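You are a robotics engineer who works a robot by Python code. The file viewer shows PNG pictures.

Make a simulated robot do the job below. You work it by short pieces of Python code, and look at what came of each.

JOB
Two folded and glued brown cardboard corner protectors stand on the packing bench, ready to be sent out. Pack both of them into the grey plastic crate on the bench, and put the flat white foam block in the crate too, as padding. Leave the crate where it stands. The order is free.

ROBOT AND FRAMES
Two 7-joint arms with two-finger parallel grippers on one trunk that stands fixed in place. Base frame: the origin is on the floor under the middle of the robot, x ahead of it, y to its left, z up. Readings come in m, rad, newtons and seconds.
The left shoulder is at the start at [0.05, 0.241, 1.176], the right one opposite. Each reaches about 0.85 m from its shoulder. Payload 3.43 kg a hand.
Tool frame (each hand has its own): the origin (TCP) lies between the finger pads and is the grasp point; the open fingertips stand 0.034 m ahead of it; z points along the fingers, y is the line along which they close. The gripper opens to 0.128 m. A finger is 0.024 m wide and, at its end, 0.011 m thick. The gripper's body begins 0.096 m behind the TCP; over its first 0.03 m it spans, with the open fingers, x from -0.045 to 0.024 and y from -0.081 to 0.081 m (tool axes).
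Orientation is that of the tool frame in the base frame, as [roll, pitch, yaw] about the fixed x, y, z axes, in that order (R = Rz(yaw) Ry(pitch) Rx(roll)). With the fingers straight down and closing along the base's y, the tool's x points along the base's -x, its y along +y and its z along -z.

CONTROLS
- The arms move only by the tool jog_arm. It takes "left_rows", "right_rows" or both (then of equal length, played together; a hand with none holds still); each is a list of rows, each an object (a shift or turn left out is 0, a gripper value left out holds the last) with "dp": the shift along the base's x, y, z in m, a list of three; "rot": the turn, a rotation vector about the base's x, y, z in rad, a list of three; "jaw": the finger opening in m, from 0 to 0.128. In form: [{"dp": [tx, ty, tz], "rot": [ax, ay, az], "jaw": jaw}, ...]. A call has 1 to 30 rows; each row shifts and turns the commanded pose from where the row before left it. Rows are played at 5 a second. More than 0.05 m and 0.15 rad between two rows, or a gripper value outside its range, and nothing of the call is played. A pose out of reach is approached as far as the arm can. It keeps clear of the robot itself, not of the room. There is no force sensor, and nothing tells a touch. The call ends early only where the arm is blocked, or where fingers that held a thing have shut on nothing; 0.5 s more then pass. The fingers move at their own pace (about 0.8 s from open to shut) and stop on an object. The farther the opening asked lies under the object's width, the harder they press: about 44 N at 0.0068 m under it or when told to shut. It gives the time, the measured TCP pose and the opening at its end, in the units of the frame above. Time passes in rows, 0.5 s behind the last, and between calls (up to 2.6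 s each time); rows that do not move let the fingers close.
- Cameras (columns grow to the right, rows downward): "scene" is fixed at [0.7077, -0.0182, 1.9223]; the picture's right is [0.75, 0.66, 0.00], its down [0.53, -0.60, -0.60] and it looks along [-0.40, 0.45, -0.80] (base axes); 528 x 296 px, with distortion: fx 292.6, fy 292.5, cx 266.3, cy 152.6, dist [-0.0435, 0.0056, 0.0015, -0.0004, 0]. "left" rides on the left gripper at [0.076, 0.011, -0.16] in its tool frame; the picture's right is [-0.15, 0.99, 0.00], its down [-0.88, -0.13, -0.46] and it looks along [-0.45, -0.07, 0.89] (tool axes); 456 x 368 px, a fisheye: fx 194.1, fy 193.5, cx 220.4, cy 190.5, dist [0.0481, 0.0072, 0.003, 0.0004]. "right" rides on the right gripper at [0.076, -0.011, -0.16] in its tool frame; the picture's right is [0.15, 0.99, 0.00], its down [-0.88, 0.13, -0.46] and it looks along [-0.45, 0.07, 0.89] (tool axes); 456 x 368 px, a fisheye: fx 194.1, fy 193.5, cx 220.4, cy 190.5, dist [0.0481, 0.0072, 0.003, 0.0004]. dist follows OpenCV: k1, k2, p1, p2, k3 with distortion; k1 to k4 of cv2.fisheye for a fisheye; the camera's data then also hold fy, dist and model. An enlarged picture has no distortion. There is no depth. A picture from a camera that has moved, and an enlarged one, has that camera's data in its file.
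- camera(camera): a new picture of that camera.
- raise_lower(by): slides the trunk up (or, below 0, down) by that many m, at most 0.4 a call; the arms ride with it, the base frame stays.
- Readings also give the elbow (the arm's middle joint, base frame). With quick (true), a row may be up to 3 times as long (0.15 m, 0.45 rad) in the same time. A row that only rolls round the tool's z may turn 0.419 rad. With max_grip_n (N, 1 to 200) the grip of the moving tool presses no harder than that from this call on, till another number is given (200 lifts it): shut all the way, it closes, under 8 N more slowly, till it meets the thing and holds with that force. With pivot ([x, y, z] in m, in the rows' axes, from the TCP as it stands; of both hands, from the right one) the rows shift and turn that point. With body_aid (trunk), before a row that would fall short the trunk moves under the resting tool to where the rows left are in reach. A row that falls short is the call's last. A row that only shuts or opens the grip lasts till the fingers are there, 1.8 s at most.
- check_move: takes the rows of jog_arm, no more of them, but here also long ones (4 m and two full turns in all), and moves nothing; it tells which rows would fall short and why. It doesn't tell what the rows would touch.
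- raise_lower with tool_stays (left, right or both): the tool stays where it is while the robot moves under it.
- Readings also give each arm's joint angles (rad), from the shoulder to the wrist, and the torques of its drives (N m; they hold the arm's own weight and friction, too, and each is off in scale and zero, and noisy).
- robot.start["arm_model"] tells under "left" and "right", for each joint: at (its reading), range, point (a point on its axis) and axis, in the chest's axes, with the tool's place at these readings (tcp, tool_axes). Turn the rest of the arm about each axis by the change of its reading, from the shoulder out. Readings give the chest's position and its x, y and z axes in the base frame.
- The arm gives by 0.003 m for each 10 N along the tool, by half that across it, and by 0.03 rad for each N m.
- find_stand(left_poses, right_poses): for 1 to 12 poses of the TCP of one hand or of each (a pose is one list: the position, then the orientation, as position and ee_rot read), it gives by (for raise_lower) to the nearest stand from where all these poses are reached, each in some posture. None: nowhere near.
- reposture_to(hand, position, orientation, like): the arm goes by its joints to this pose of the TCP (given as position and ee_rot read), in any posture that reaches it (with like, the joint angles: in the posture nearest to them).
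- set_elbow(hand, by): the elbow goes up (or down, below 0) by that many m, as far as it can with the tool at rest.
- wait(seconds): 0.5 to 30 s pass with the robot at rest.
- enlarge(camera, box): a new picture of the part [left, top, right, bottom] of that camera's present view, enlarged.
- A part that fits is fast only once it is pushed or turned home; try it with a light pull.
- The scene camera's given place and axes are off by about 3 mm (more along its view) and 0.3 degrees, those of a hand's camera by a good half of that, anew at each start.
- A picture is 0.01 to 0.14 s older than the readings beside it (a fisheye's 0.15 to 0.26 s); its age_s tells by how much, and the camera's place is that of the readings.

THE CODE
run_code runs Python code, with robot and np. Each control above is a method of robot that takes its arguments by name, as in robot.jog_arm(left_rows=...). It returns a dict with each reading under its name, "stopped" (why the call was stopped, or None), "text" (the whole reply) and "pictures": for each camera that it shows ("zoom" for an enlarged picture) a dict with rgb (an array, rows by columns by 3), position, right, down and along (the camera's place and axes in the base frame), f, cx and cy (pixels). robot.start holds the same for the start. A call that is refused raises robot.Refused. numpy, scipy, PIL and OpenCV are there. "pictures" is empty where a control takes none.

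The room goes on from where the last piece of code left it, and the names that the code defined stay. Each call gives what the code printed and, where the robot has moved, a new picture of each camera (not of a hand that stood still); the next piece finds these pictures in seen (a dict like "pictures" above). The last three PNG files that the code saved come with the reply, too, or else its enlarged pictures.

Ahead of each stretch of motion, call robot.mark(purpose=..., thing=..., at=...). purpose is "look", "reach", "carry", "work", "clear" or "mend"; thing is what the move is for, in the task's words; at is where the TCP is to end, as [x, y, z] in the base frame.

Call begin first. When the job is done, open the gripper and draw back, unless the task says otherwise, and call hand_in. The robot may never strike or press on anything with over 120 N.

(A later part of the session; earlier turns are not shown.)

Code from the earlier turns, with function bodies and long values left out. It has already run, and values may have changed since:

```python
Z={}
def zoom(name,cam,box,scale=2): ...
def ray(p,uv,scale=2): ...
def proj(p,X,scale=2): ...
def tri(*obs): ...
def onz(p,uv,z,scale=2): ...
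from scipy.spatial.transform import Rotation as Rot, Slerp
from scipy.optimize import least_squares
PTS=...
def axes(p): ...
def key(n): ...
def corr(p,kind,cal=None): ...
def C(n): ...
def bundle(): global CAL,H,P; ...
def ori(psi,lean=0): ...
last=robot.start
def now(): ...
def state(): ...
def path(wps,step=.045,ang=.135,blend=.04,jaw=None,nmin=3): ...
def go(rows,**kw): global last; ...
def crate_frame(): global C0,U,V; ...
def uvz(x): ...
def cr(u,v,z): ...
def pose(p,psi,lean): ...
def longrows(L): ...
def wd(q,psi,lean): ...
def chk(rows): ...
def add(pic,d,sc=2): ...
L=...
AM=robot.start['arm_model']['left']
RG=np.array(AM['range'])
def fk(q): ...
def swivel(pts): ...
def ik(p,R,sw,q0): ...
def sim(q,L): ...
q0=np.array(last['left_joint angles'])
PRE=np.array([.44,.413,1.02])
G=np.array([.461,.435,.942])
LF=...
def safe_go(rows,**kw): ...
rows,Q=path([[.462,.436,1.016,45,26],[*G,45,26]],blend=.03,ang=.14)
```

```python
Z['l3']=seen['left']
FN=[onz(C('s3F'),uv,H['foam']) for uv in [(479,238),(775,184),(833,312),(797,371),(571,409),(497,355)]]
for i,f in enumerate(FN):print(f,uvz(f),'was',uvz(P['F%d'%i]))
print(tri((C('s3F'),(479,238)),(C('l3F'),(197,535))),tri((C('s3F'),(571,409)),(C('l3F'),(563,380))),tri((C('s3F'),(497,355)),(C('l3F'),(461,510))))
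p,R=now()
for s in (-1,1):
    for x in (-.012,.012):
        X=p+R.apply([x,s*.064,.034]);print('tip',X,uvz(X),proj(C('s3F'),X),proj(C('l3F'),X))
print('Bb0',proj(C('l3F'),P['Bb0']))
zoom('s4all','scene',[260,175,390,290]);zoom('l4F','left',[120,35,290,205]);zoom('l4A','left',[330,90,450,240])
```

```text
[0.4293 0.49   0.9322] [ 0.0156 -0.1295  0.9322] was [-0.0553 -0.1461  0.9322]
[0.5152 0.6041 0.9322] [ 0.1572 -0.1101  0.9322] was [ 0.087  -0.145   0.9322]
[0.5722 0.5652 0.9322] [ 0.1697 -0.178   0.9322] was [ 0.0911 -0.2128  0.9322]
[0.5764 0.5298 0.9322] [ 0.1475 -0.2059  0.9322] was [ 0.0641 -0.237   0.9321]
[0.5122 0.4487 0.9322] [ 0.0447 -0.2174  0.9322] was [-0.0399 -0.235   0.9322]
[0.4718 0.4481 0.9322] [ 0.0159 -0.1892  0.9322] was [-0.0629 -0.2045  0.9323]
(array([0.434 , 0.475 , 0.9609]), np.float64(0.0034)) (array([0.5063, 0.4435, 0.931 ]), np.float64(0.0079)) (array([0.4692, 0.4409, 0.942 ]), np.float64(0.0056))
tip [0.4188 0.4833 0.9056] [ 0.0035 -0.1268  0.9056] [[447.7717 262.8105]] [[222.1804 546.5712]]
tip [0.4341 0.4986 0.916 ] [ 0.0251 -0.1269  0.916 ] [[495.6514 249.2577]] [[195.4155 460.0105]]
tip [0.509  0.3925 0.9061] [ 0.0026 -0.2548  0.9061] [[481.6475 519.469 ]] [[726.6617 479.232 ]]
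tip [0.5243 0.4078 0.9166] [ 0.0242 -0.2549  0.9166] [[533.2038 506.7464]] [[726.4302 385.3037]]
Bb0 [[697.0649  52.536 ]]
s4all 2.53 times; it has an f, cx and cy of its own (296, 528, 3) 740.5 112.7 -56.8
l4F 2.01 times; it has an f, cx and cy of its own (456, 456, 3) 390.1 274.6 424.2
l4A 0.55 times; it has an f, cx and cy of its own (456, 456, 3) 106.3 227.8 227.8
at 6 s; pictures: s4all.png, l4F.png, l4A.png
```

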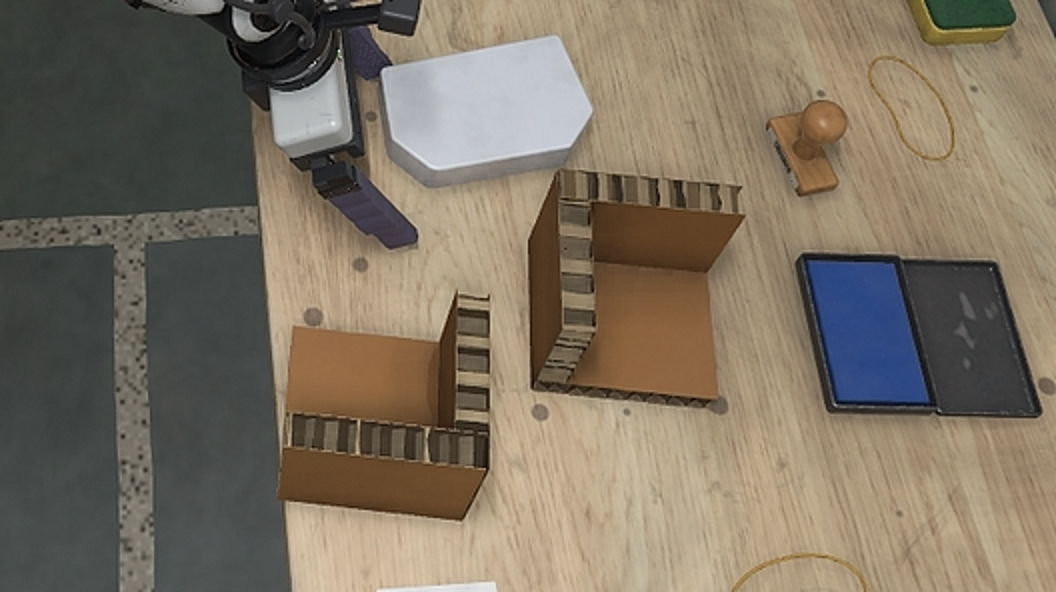

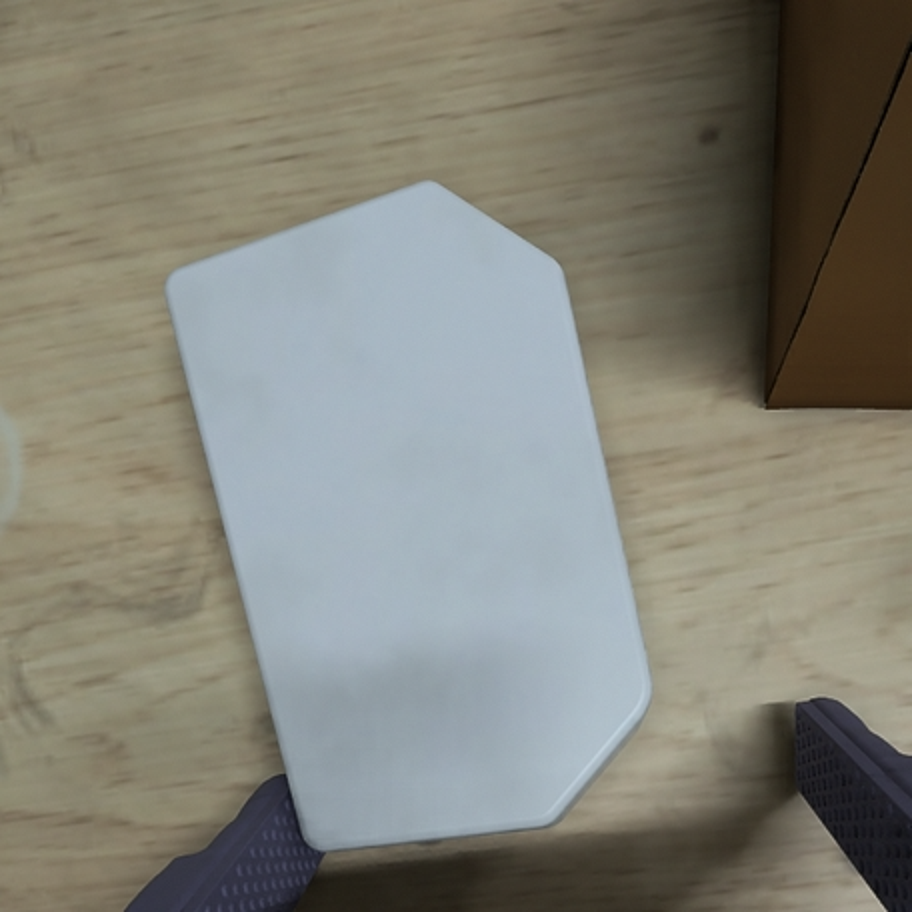

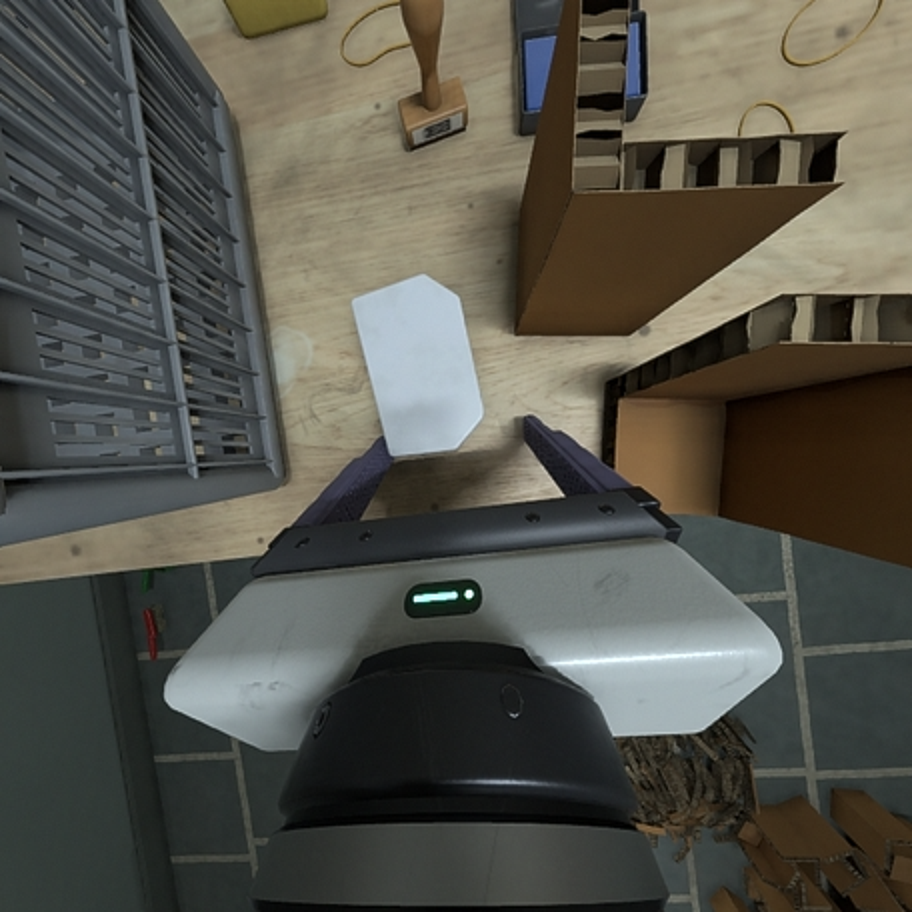

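```python
zoom('s5F','scene',[285,175,345,220])
sv=[(479,238),(775,184),(833,312),(797,371),(571,409),(497,355)]
s4=[(381,68),(558,35),(593,111),(571,147),(436,171),(391,138)]
lv=[(309,845),(165,278),(432,180),(563,264),(647,700),(551,818)]
for a,a4,b in zip(sv,s4,lv):
    X,e=tri((C('s4all'),a4),(C('l4F'),b));print(uvz(X),e,'| s3',uvz(onz(C('s3F'),a,H['foam'])),'s4',uvz(onz(C('s4all'),a4,H['foam'])),'l',uvz(onz(C('l4F'),b,H['foam'])))
print(Z['l4F']['position'],Z['l3F']['position'],Z['l4F']['age_s'])
for n in ('B0','Bb0','Bb1','B1o','B1i','k7','k3'):print(n,proj(C('l4A'),P[n]))
```

```text
s5F 6.54 times; it has an f, cx and cy of its own (296, 528, 3) 1913.3 -55.7 -146.7
[ 0.008  -0.1441  0.9617] 0.004 | s3 [ 0.0156 -0.1295  0.9322] s4 [ 0.0158 -0.1301  0.9322] l [ 0.0056 -0.1305  0.9322]
[ 0.16   -0.1053  0.9171] 0.0034 | s3 [ 0.1572 -0.1101  0.9322] s4 [ 0.1567 -0.1102  0.9322] l [ 0.146  -0.1157  0.9322]
[ 0.1681 -0.1786  0.9249] 0.0053 | s3 [ 0.1697 -0.178   0.9322] s4 [ 0.1695 -0.1774  0.9322] l [ 0.1568 -0.1831  0.9322]
[ 0.1431 -0.2078  0.9262] 0.0066 | s3 [ 0.1475 -0.2059  0.9322] s4 [ 0.1469 -0.2057  0.9322] l [ 0.132  -0.2108  0.9322]
[ 0.0368 -0.2172  0.9302] 0.0081 | s3 [ 0.0447 -0.2174  0.9322] s4 [ 0.0446 -0.2182  0.9322] l [ 0.0284 -0.2164  0.9322]
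[ 0.0089 -0.1921  0.9406] 0.0054 | s3 [ 0.0159 -0.1892  0.9322] s4 [ 0.0154 -0.1895  0.9322] l [ 0.0039 -0.19    0.9322]
[0.4679 0.4289 1.1176] [0.4679 0.4289 1.1176] 0.172
B0 [[574.88   186.2579]]
Bb0 [[515.9806 333.0169]]
Bb1 [[629.5915 333.2688]]
B1o [[844.6341 178.6307]]
B1i [[849.1083 126.5453]]
k7 [[259.9227 538.9835]]
k3 [[645.7001 327.7226]]
at 6 s; pictures: s5F.png
```

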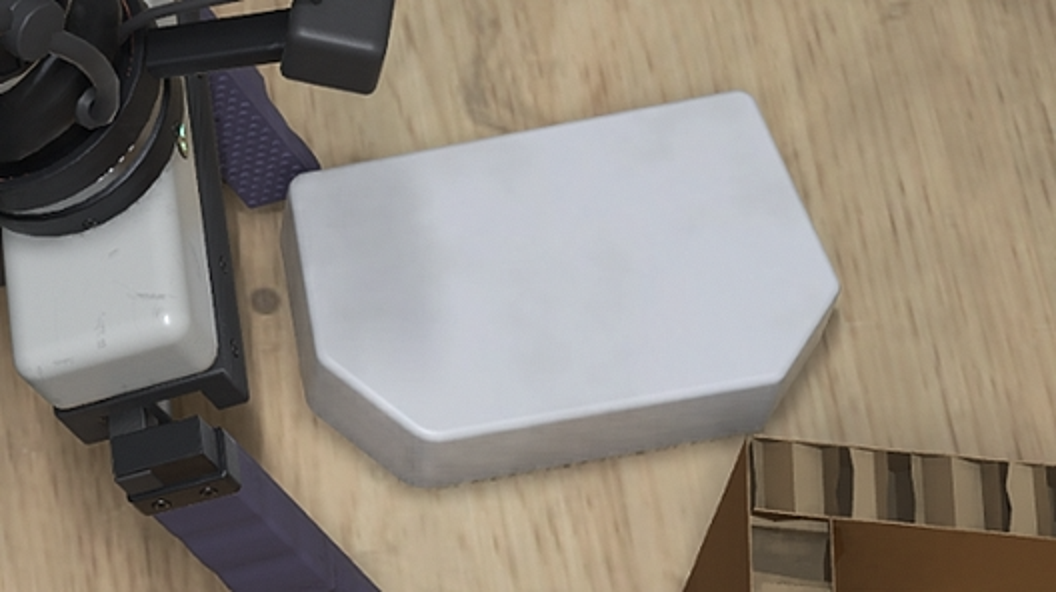

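```python
last=robot.wait(seconds=1.0);print(last['time'],state())
zoom('s6all','scene',[260,175,390,290]);zoom('s6F','scene',[285,165,365,225]);zoom('l6F','left',[120,35,290,205])
```

```text
7.2 [ 0.4613  0.4354  0.9419 44.92   25.7831]
s6all 2.53 times; it has an f, cx and cy of its own (296, 528, 3) 740.5 112.7 -56.8
s6F 4.90 times; it has an f, cx and cy of its own (296, 528, 3) 1432.8 -25.2 -60.8
l6F 2.01 times; it has an f, cx and cy of its own (456, 456, 3) 390.1 274.6 424.2
at 7 s; pictures: scene, s6all.png, s6F.png, l6F.png
```

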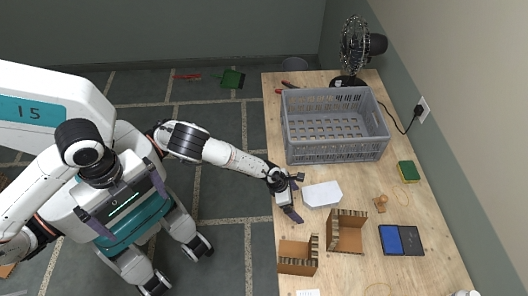

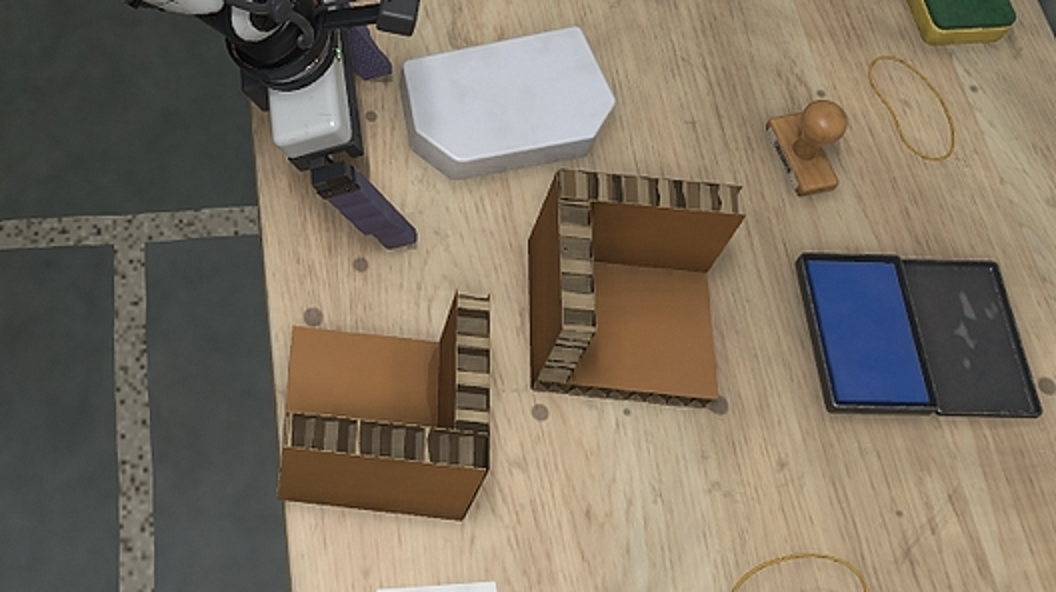

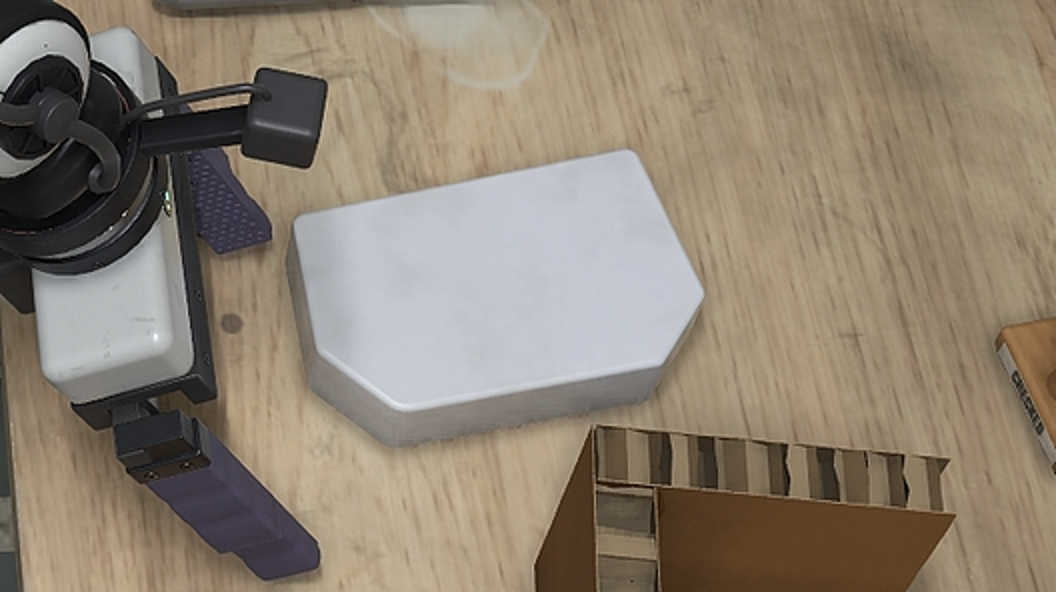

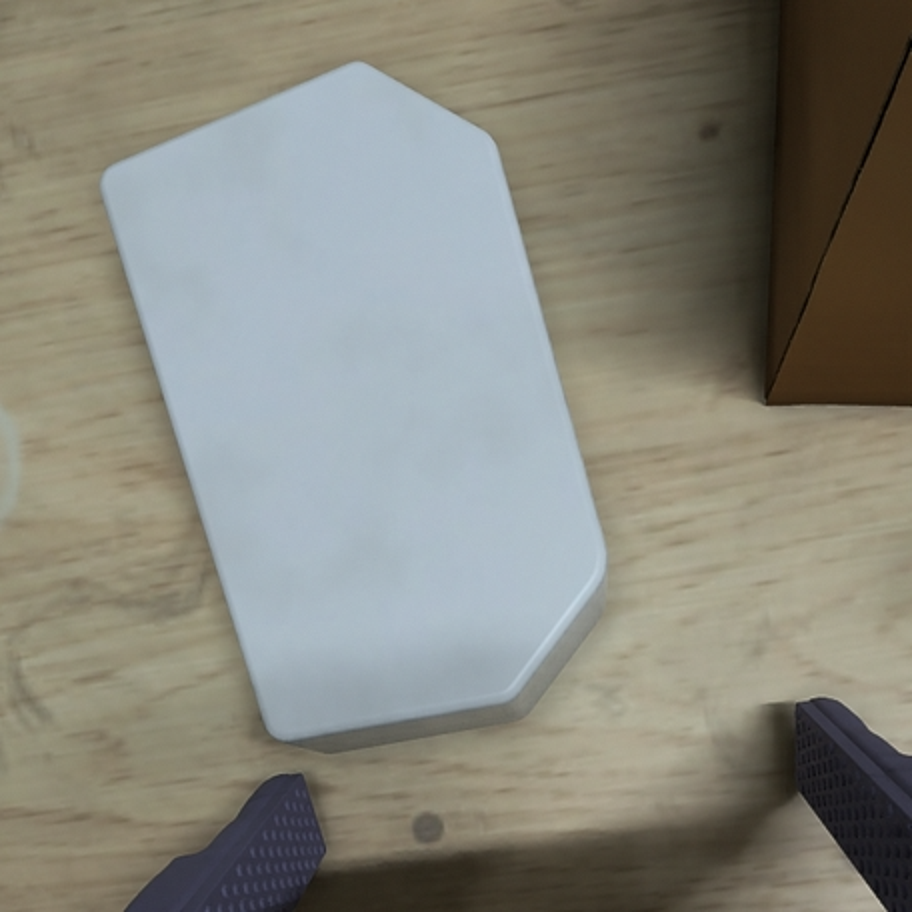

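```python
sv=[(294,217),(633,149),(705,296),(661,362),(402,411),(319,351)]
lv=[(272,738),(101,174),(359,61),(495,138),(603,565),(508,696)]
FN=[]
for a,b in zip(sv,lv):
    X,e=tri((C('s6F'),a),(C('l6F'),b));s=onz(C('s6F'),a,H['foam']);l=onz(C('l6F'),b,H['foam']);FN.append((s+l)/2)
    print(uvz(X),e,'| s',uvz(s),'l',uvz(l))
d=(FN[1]-FN[0])/np.linalg.norm(FN[1]-FN[0])+(FN[3]-FN[4])/np.linalg.norm(FN[3]-FN[4])
fpsi=np.degrees(np.arctan2(d[1],d[0]));FC=(FN[0]+FN[1]+FN[3]+FN[4])/4
print(fpsi,FC,uvz(FC),'B',uvz(P['B0']),uvz(P['B2o']),uvz(P['B1o']))
```

```text
[ 0.034  -0.124   0.9291] 0.0004 | s [ 0.0338 -0.1258  0.9322] l [ 0.0331 -0.1253  0.9322]
[ 0.1748 -0.103   0.9311] 0.0 | s [ 0.1745 -0.1037  0.9322] l [ 0.1738 -0.1036  0.9322]
[ 0.1893 -0.1699  0.9303] 0.0005 | s [ 0.1884 -0.1714  0.9322] l [ 0.1879 -0.1698  0.9322]
[ 0.1648 -0.1988  0.9321] 0.0005 | s [ 0.1651 -0.1984  0.9322] l [ 0.1642 -0.1991  0.9322]
[ 0.0632 -0.2107  0.929 ] 0.0003 | s [ 0.0629 -0.2121  0.9322] l [ 0.0618 -0.2106  0.9322]
[ 0.0354 -0.1837  0.9296] 0.0003 | s [ 0.0352 -0.1849  0.9322] l [ 0.0346 -0.1839  0.9322]
53.1596341761593 [0.5163 0.5347 0.9322] [ 0.1087 -0.1598  0.9322] B [ 0.1099 -0.263   1.0179] [ 0.2293 -0.2834  1.0178] [ 0.0906 -0.3708  1.0175]
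at 7 s; pictures: none, as the robot has not moved
```

```python
fd=np.array([np.cos(np.radians(fpsi)),np.sin(np.radians(fpsi)),0])
G=FC-.016*fd;G[2]=.942
robot.mark(purpose='reach',thing='flat white foam block',at=[float(v) for v in G])
rows,Q=path([[*cr(-.002,-.173,.945),51,26],[*G,fpsi,26]],blend=.012,step=.022,ang=.06)
print([uvz(q[:3]).round(3) for q in Q])
safe_go(rows)
zoom('s7F','scene',[285,165,365,225])
```

```text
[array([-0.001, -0.188,  0.942]), array([-0.001, -0.183,  0.943]), array([ 0.002, -0.174,  0.945]), array([ 0.02 , -0.17 ,  0.944]), array([ 0.039, -0.168,  0.944]), array([ 0.058, -0.166,  0.943]), array([ 0.076, -0.164,  0.943]), array([ 0.088, -0.163,  0.942]), array([ 0.093, -0.162,  0.942])]
9 every row is in reach
stopped None t 9.4 state [ 0.5052  0.5227  0.9428 53.0983 25.955 ] rot [3.141, -0.453, 0.927] jaw 0.1277
 q [2.087, -0.127, 2.3, 1.656, 1.194, 0.527, -0.368] tau [19.19, -2.04, -2.84, -3.22, 0.16, -0.66, 0.03] elbow [0.3255, 0.2155, 1.3178] chest [-0.0007, -0.0001, 1.1772]
s7F 4.90 times; it has an f, cx and cy of its own (296, 528, 3) 1432.8 -25.2 -60.8
at 9 s; pictures: scene, left, s7F.png
```

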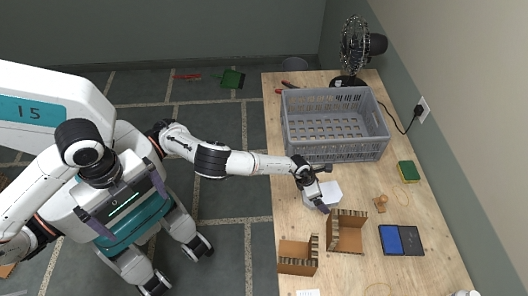

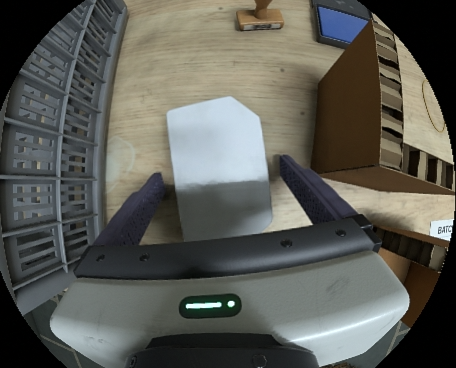

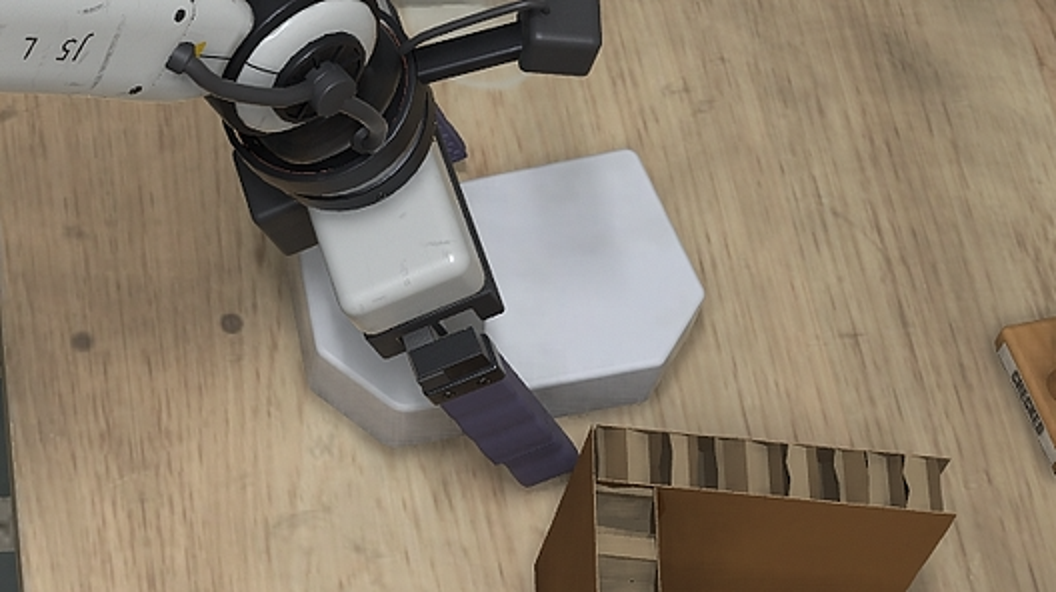

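```python
go([{'jaw':0.0}],max_grip_n=16)
WF=[[*cr(.11,-.14,1.15),50,26],[*cr(.18,.135,1.15),45.2,26],[*cr(.222,.14,1.03),45.2,26]]
rows,Q=path(WF,blend=[.06,.06])
print(np.array([uvz(q[:3]) for q in Q]));print(chk(rows))
```

```text
stopped None t 12.7 state [ 0.5052  0.5228  0.9429 53.0983 25.955 ] rot [3.141, -0.453, 0.927] jaw 0.0926
 q [2.087, -0.126, 2.3, 1.656, 1.194, 0.525, -0.368] tau [19.92, -2.1, -2.75, -2.56, 0.0, -0.53, 0.06] elbow [0.3255, 0.2155, 1.3178] chest [-0.0007, -0.0001, 1.1772]
[[ 0.0933 -0.1592  0.9537]
 [ 0.0956 -0.1567  0.98  ]
 [ 0.0991 -0.1526  1.0218]
 [ 0.1027 -0.1485  1.0636]
 [ 0.1065 -0.1434  1.1052]
 [ 0.114  -0.1216  1.1394]
 [ 0.1246 -0.0828  1.15  ]
 [ 0.1349 -0.042   1.15  ]
 [ 0.1453 -0.0011  1.15  ]
 [ 0.1557  0.0397  1.15  ]
 [ 0.1662  0.0805  1.1499]
 [ 0.1796  0.118   1.1384]
 [ 0.1956  0.1362  1.105 ]
 [ 0.2096  0.1385  1.0653]
 [ 0.2184  0.1396  1.0403]
 [ 0.222   0.14    1.03  ]]
every row is in reach
at 13 s; pictures: scene, left
```

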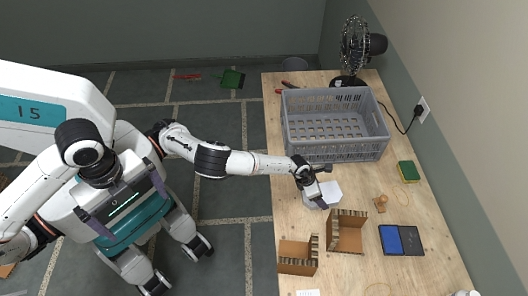

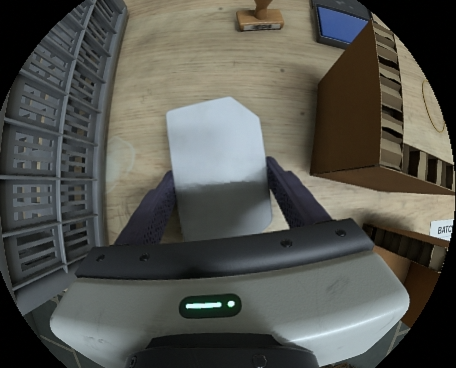

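```python
PF=cr(.228,.14,.954)
robot.mark(purpose='carry',thing='flat white foam block',at=[float(v) for v in PF])
WF=[[*cr(.11,-.14,1.15),50,26],[*cr(.185,.138,1.15),45.2,26],[*cr(.226,.14,.99),45.2,26]]
rows,Q=path(WF,blend=[.06,.06])
safe_go(rows)
zoom('s8C','scene',[272,78,398,172]);zoom('l8','left',[110,30,330,250])
```

```text
17 every row is in reach
stopped None t 16.6 state [ 0.3872  0.8268  0.9875 45.5031 26.0123] rot [3.142, -0.454, 0.794] jaw 0.0926
 q [2.112, 0.791, 2.115, 0.806, 0.895, 0.892, -0.668] tau [14.0, -7.72, -1.53, -4.92, 0.25, -0.59, 0.08] elbow [0.2301, 0.4741, 1.2746] chest [-0.0007, -0.0002, 1.1764]
s8C 3.11 times; it has an f, cx and cy of its own (296, 528, 3) 911.0 47.5 235.5
l8 1.47 times; it has an f, cx and cy of its own (456, 456, 3) 286.2 228.9 344.9
at 17 s; pictures: scene, left, s8C.png, l8.png
```

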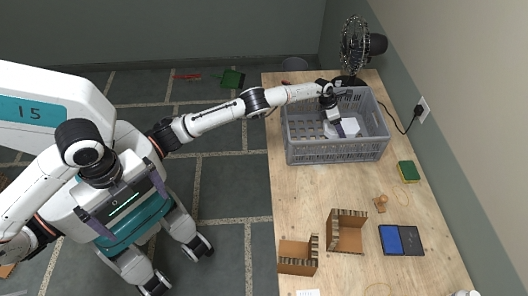

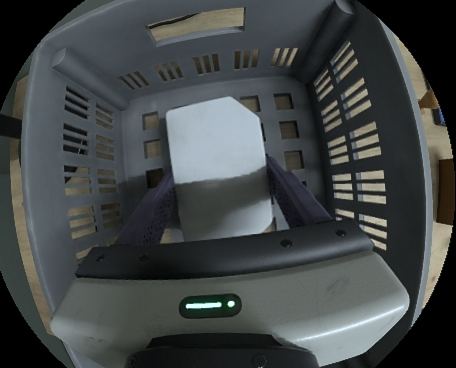

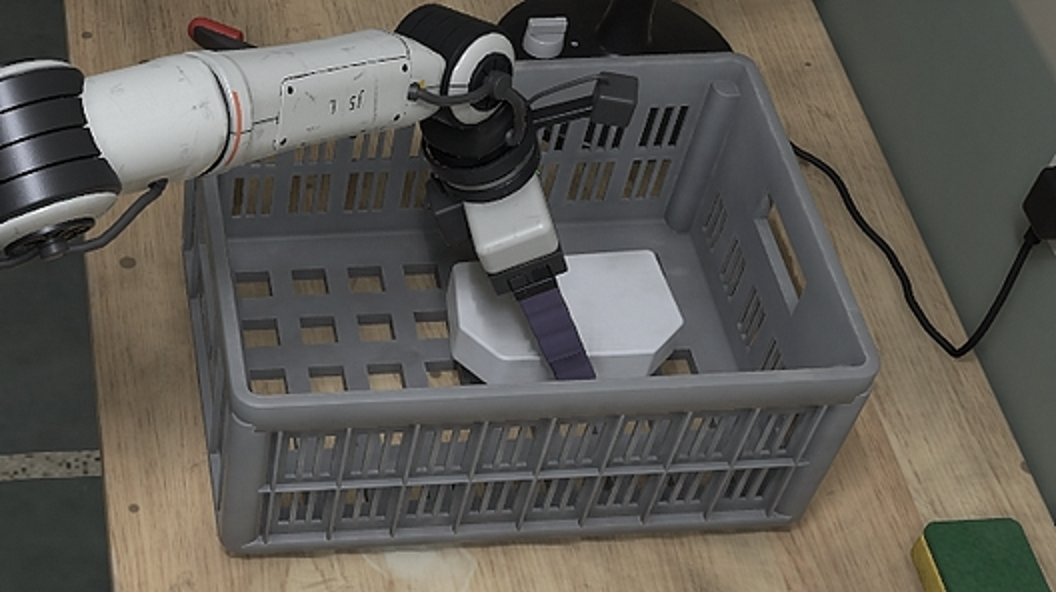

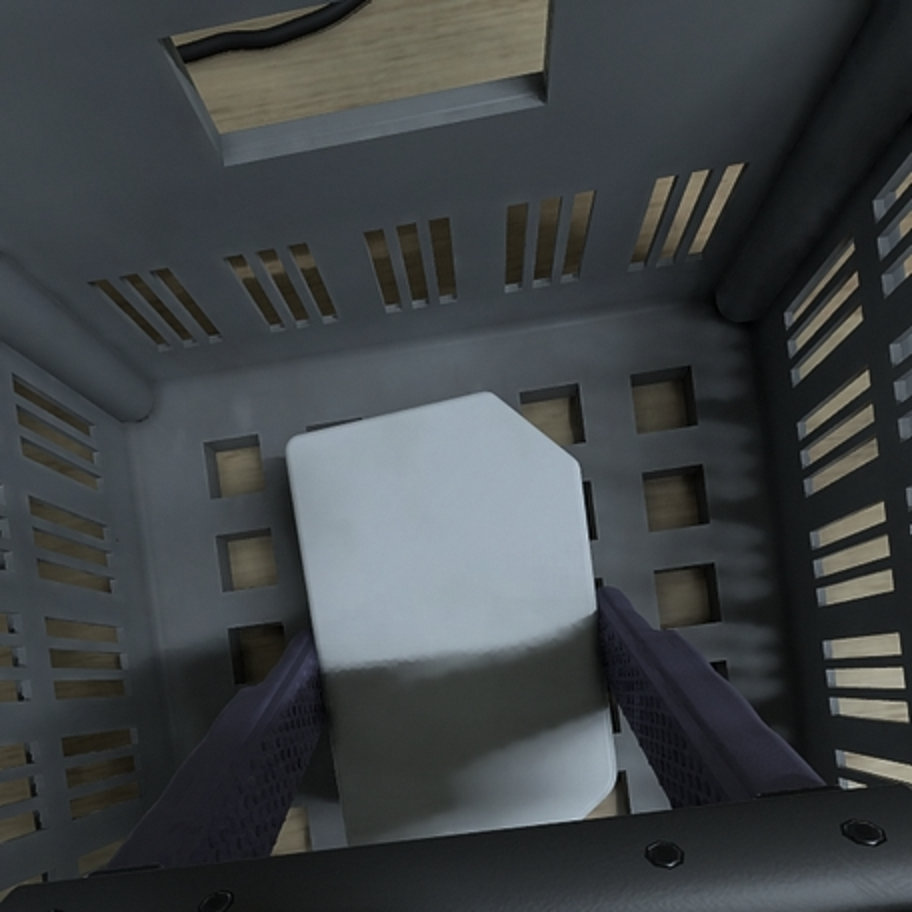

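```python
add('l8',{'h3':(204,442)})
PTS['hd1']=(None,[('sC',(1131,329),3),('l8',(225,166),2),('lC3',(412,593),2)])
PTS['hd2']=(None,[('sC',(1187,472),3),('l8',(547,103),2),('lC3',(297,694),2)])
add('l6F',{'Bb0':(765,403)})
PTS['k11']=('bench',[('s6F',(231,323),2),('l6F',(428,827),2)])
add('l4A',{'B0':(574,193),'B1o':(843,183),'B1i':(848,131)}) if False else None
bundle();crate_frame()
for n in ('B0','B2o','B2i','B1o','A0','A1o','A1i','A2o','h3','hd1','hd2'):print(n,P[n],uvz(P[n]))
for uv in [(204,442),(691,366),(630,374),(259,435)]:print(uvz(onz(C('l8'),uv,H['floor'])))
```

```text
h3 (204, 442) [201.6 437.8] | 
Bb0 (765, 403) [769.1 399.6] | 
cost 89.83537232395783 n 39
{'s': array([ 0.0041,  0.0031, -0.0004,  0.0004, -0.0038, -0.0039]), 'l': array([-0.0002, -0.0009, -0.0005,  0.0014,  0.001 ,  0.0003]), (np.float64(0.234), np.float64(0.489), np.float64(1.529)): array([-0.0001,  0.0002, -0.0007,  0.0007,  0.0003, -0.0009]), (np.float64(0.395), np.float64(0.82), np.float64(1.163)): array([-0.    ,  0.0005,  0.0007,  0.0005, -0.0008,  0.0015]), (np.float64(0.4), np.float64(0.433), np.float64(1.331)): array([-0.0002, -0.0004, -0.0001, -0.0003,  0.0007, -0.0001]), (np.float64(0.468), np.float64(0.429), np.float64(1.118)): array([ 0.0002, -0.0005,  0.0001, -0.0009, -0.0003, -0.0006])}
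{'bench': np.float64(0.8981227917465163), 'floor': np.float64(0.9096489052829518), 'foam': np.float64(0.9312014435544562), 'rim': np.float64(1.0668024473767965), 'top': np.float64(1.0168375022747407)} [0.002  0.0022 0.0023 0.0025 0.0019]
crate [0.3258 0.5692 0.    ] 45.34650681534942 [array([-0.0007,  0.    ,  1.067 ]), array([-0.0004,  0.28  ,  1.0669]), array([0.3809, 0.2791, 1.0665]), array([0.3802, 0.0009, 1.0668])]
B0 [0.5898 0.4628 1.0169] [ 0.1099 -0.2626  1.0169]
B2o [0.6884 0.5335 1.0168] [ 0.2295 -0.2831  1.0168]
B2i [0.7001 0.5165 1.0173] [ 0.2256 -0.3033  1.0173]
B1o [0.653  0.3733 1.0164] [ 0.0907 -0.3705  1.0164]
A0 [0.6674 0.274  1.0162] [ 0.0301 -0.4505  1.0162]
A1o [0.569  0.204  1.0173] [-0.0888 -0.4297  1.0173]
A1i [0.5568 0.2205 1.0175] [-0.0857 -0.4094  1.0175]
A2o [0.6051 0.3625 1.0168] [ 0.0493 -0.344   1.0168]
h3 [0.3993 0.9923 0.9091] [0.3527 0.2451 0.9091]
hd1 [0.4621 0.9689 1.0064] [0.3802 0.1839 1.0064]
hd2 [0.5257 0.9053 1.0082] [0.3796 0.094  1.0082]
[0.3528 0.245  0.9096]
[0.3511 0.0267 0.9096]
[0.352  0.0526 0.9096]
[0.3519 0.2191 0.9096]
at 17 s; pictures: none, as the robot has not moved
```

```python
PF=cr(.228,.14,.954)
robot.mark(purpose='carry',thing='flat white foam block',at=[float(v) for v in PF])
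rows,Q=path([[*PF,45.3,26]],step=.02)
safe_go(rows)
assert last['stopped'] is None and abs(state()[2]-.954)<.003
robot.mark(purpose='clear',thing='flat white foam block',at=[float(v) for v in cr(.18,.14,1.14)])
go([{'jaw':0.118}])
zoom('l9','left',[110,30,330,250])
bd=P['B2o']-P['B0'];bd[2]=0;bd/=np.linalg.norm(bd);bn=np.array([bd[1],-bd[0],0]);bpsi=np.degrees(np.arctan2(bd[1],bd[0]))
GB=P['B0']+.058*bd+.0103*bn;GB[2]=1.005
rows,Q=path([[*cr(.18,.14,1.145),45,26],[*cr(.15,-.15,1.145),38,22],[*(GB-.012*bd+[0,0,.075]),bpsi,21]],blend=[.06,.08],jaw=(.06,.45))
print(GB,bpsi,np.array([uvz(q[:3]) for q in Q]),chk(rows))
```

```text
4 every row is in reach
stopped None t 17.7 state [ 0.3861  0.83    0.9553 44.9599 26.0123] rot [-3.14, -0.454, 0.784] jaw 0.0926
 q [2.035, 0.831, 2.187, 0.784, 0.916, 0.846, -0.702] tau [13.4, -6.14, -0.97, -5.03, 0.2, -0.28, 0.06] elbow [0.2298, 0.4806, 1.2527] chest [-0.0006, -0.0002, 1.1764]
stopped None t 18.2 state [ 0.3861  0.8301  0.9552 44.9599 26.0123] rot [-3.14, -0.454, 0.784] jaw 0.118
 q [2.035, 0.831, 2.187, 0.784, 0.916, 0.846, -0.702] tau [13.34, -6.45, -1.12, -4.64, 0.25, -0.45, 0.09] elbow [0.2298, 0.4806, 1.2527] chest [-0.0007, -0.0001, 1.1764]
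l9 1.47 times; it has an f, cx and cy of its own (456, 456, 3) 286.2 228.9 344.9
[0.6429 0.4882 1.005 ] 35.63943279587717 [[ 0.2252  0.1404  0.9663]
 [ 0.2184  0.1404  0.9932]
 [ 0.2076  0.1403  1.036 ]
 [ 0.1967  0.1402  1.0788]
 [ 0.1855  0.1328  1.1204]
 [ 0.1761  0.0981  1.1434]
 [ 0.1711  0.0544  1.145 ]
 [ 0.1666  0.0104  1.145 ]
 [ 0.1621 -0.0335  1.145 ]
 [ 0.1575 -0.0774  1.1449]
 [ 0.154  -0.1212  1.1412]
 [ 0.152  -0.1642  1.1318]
 [ 0.1516 -0.2057  1.1168]
 [ 0.1526 -0.2454  1.0975]
 [ 0.1532 -0.2703  1.0851]
 [ 0.1535 -0.2805  1.08  ]] every row is in reach
at 18 s; pictures: scene, left, l9.png
```

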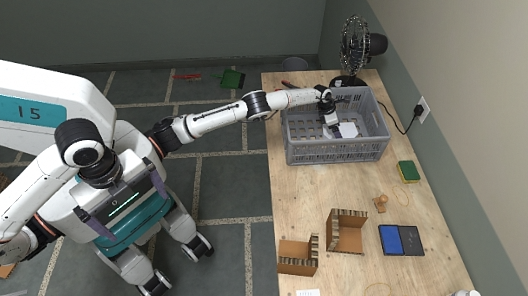

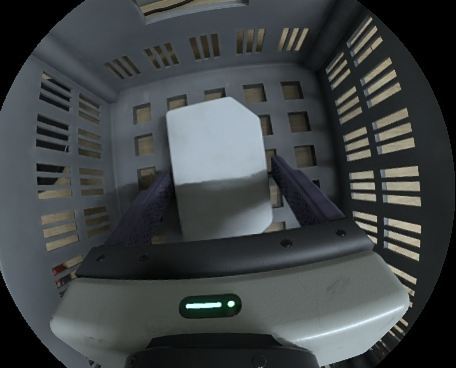

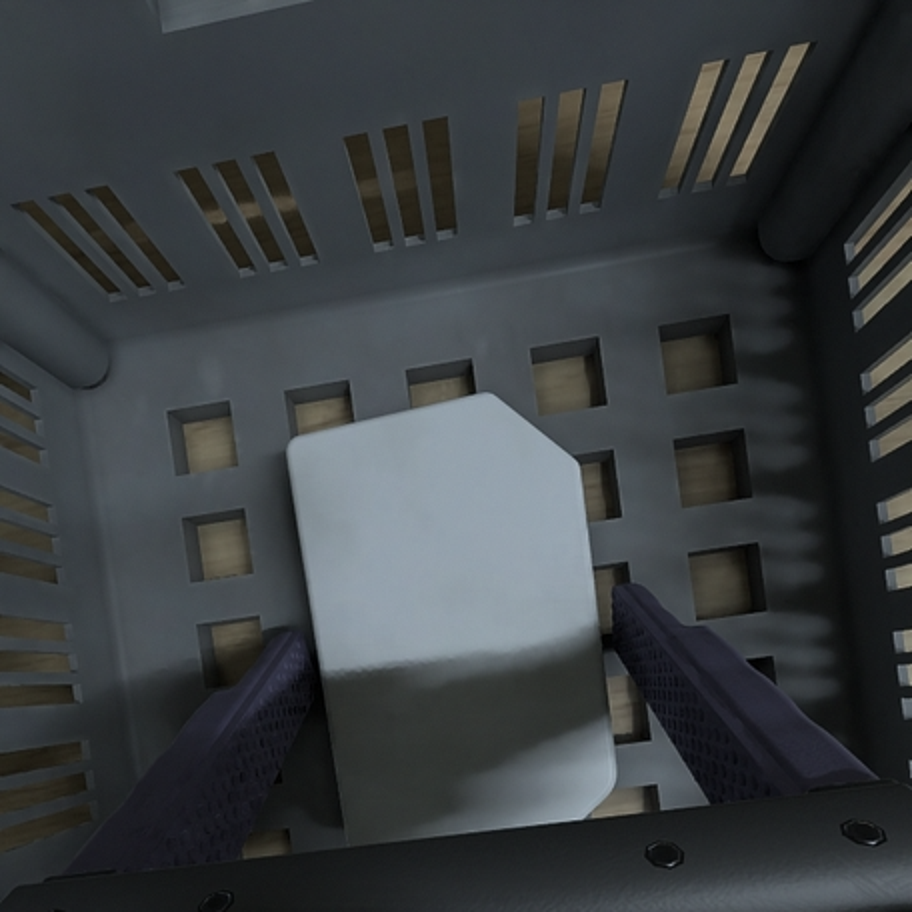

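```python
robot.mark(purpose='reach',thing='first cardboard corner protector',at=[float(v) for v in GB])
safe_go(rows)
zoom('l10B','left',[170,100,370,260]);zoom('s10C','scene',[272,78,398,172],3)
for n in ('B0','B2o','B2i','B1o','B1i','Bf'):print(n,proj(C('l10B'),P[n]))
```

```text
16 every row is in reach
stopped None t 22.0 state [ 0.6341  0.4811  1.0786 35.5233 20.9703] rot [3.136, -0.366, 0.622] jaw 0.0879
 q [2.056, -0.042, 2.128, 0.937, 0.916, 1.119, -0.115] tau [22.67, -2.96, -2.61, -4.16, -0.13, -0.4, 0.12] elbow [0.3292, 0.2443, 1.3122] chest [-0.0009, 0.0, 1.1765]
l10B 1.82 times; it has an f, cx and cy of its own (456, 456, 3) 354.2 100.1 255.5
s10C 3.11 times; it has an f, cx and cy of its own (296, 528, 3) 911.0 47.5 235.5
B0 [[199.9235 623.4299]]
B2o [[149.4962 263.6051]]
B2i [[212.0091 254.9335]]
B1o [[523.7359 586.0572]]
B1i [[517.5453 526.364 ]]
Bf [[412.8802 278.9864]]
at 23 s; pictures: scene, left, l10B.png, s10C.png
```

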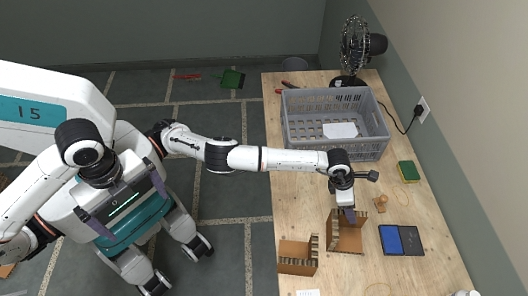

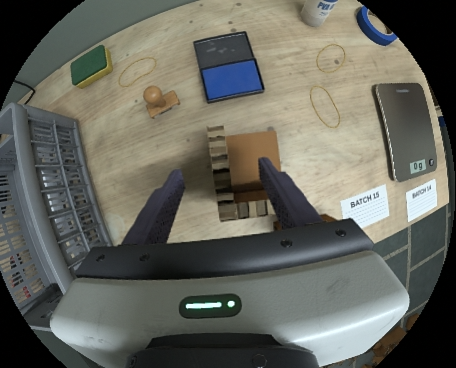

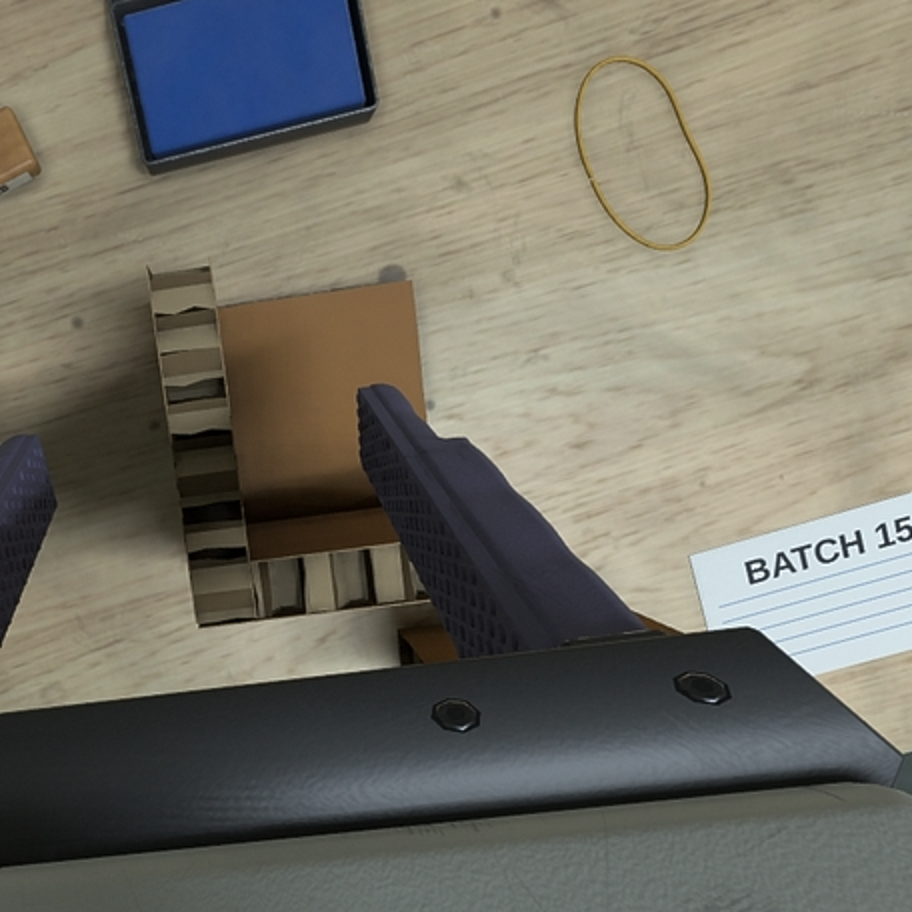

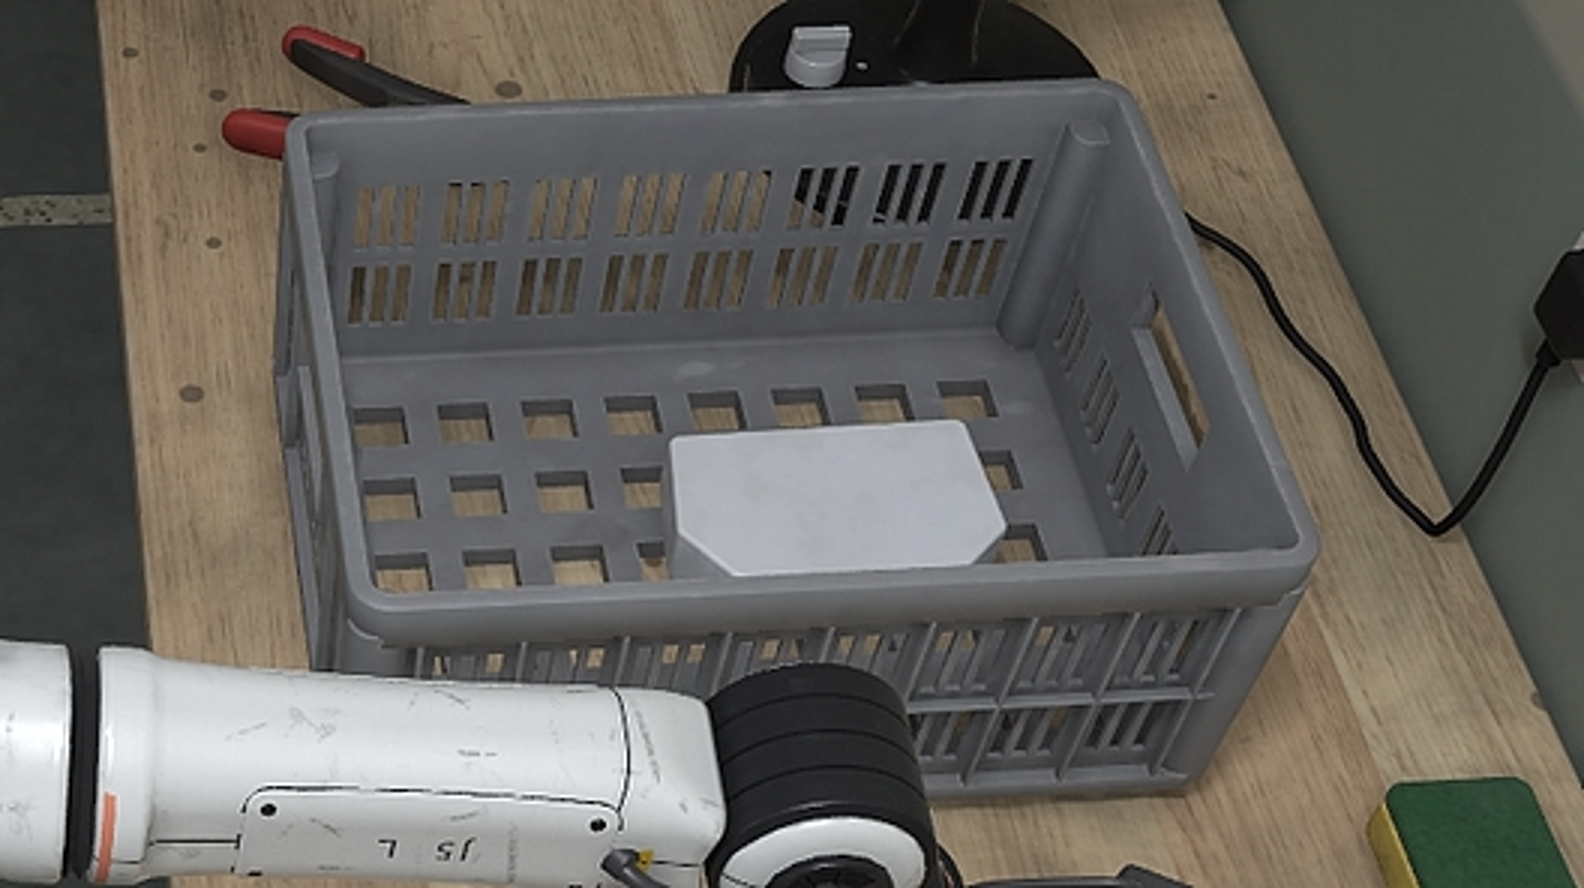

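```python
print(last['text'])
print('foam',[uvz(onz(C('s10C'),uv,H['floor']+.033,3)) for uv in [(669,437),(963,420),(1006,526),(678,529)]])
rows,Q=path([[*GB,bpsi,21]],step=.035,jaw=(.055,0))
safe_go(rows)
zoom('l11B','left',[150,60,380,260])
for n in ('B0','B2o','B2i','B1o','B1i','Bf'):print(n,proj(C('l11B'),P[n]))
```

```text
time: 22.0
left_position: [0.6341, 0.4811, 1.0786]
left_ee_rot: [3.136, -0.366, 0.622]
left_gripper_width: 0.0879
left_joint angles: [2.056, -0.042, 2.128, 0.937, 0.916, 1.119, -0.115]
left_joint torques: [22.67, -2.96, -2.61, -4.16, -0.13, -0.4, 0.12]
left_elbow: [0.3292, 0.2443, 1.3122]
right_position: [0.3038, 0.0048, 1.3353]
right_ee_rot: [3.139, -0.001, 3.139]
right_gripper_width: 0.1279
right_joint angles: [2.51, 0.096, -1.478, 1.18, -0.696, 2.011, -1.801]
right_joint torques: [9.06, 4.51, 3.39, -4.55, 0.03, -0.02, -0.04]
right_elbow: [0.2336, -0.2514, 1.4273]
left joints allow a turn about the tool's z of: [2.967, -3.142]
trunk travel left (down, up): [-0.348, 0.053]
chest position: [-0.0009, 0.0, 1.1765]
chest axes: [[1.0, -0.0001, 0.0002], [0.0001, 1.0, -0.0001], [-0.0002, 0.0001, 1.0]]
foam [array([0.1729, 0.1874, 0.9426]), array([0.3174, 0.189 , 0.9426]), array([0.3209, 0.1211, 0.9426]), array([0.1664, 0.1295, 0.9426])]
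5 every row is in reach
stopped None t 25.1 state [ 0.643   0.4881  1.0065 35.7336 21.314 ] rot [-3.137, -0.372, 0.622] jaw 0.0549
 q [1.95, -0.019, 2.19, 0.946, 0.934, 0.981, -0.122] tau [23.18, -2.27, -2.42, -2.92, 0.02, -0.6, 0.03] elbow [0.3456, 0.2506, 1.2788] chest [-0.0007, -0.0001, 1.1764]
l11B 1.42 times; it has an f, cx and cy of its own (456, 456, 3) 276.3 120.3 300.9
B0 [[233.9519 783.3517]]
B2o [[177.2999 385.1185]]
B2i [[247.4461 375.    ]]
B1o [[596.504  746.2496]]
B1i [[590.7626 680.1445]]
Bf [[450.9378 410.235 ]]
at 25 s; pictures: scene, left, l11B.png
```

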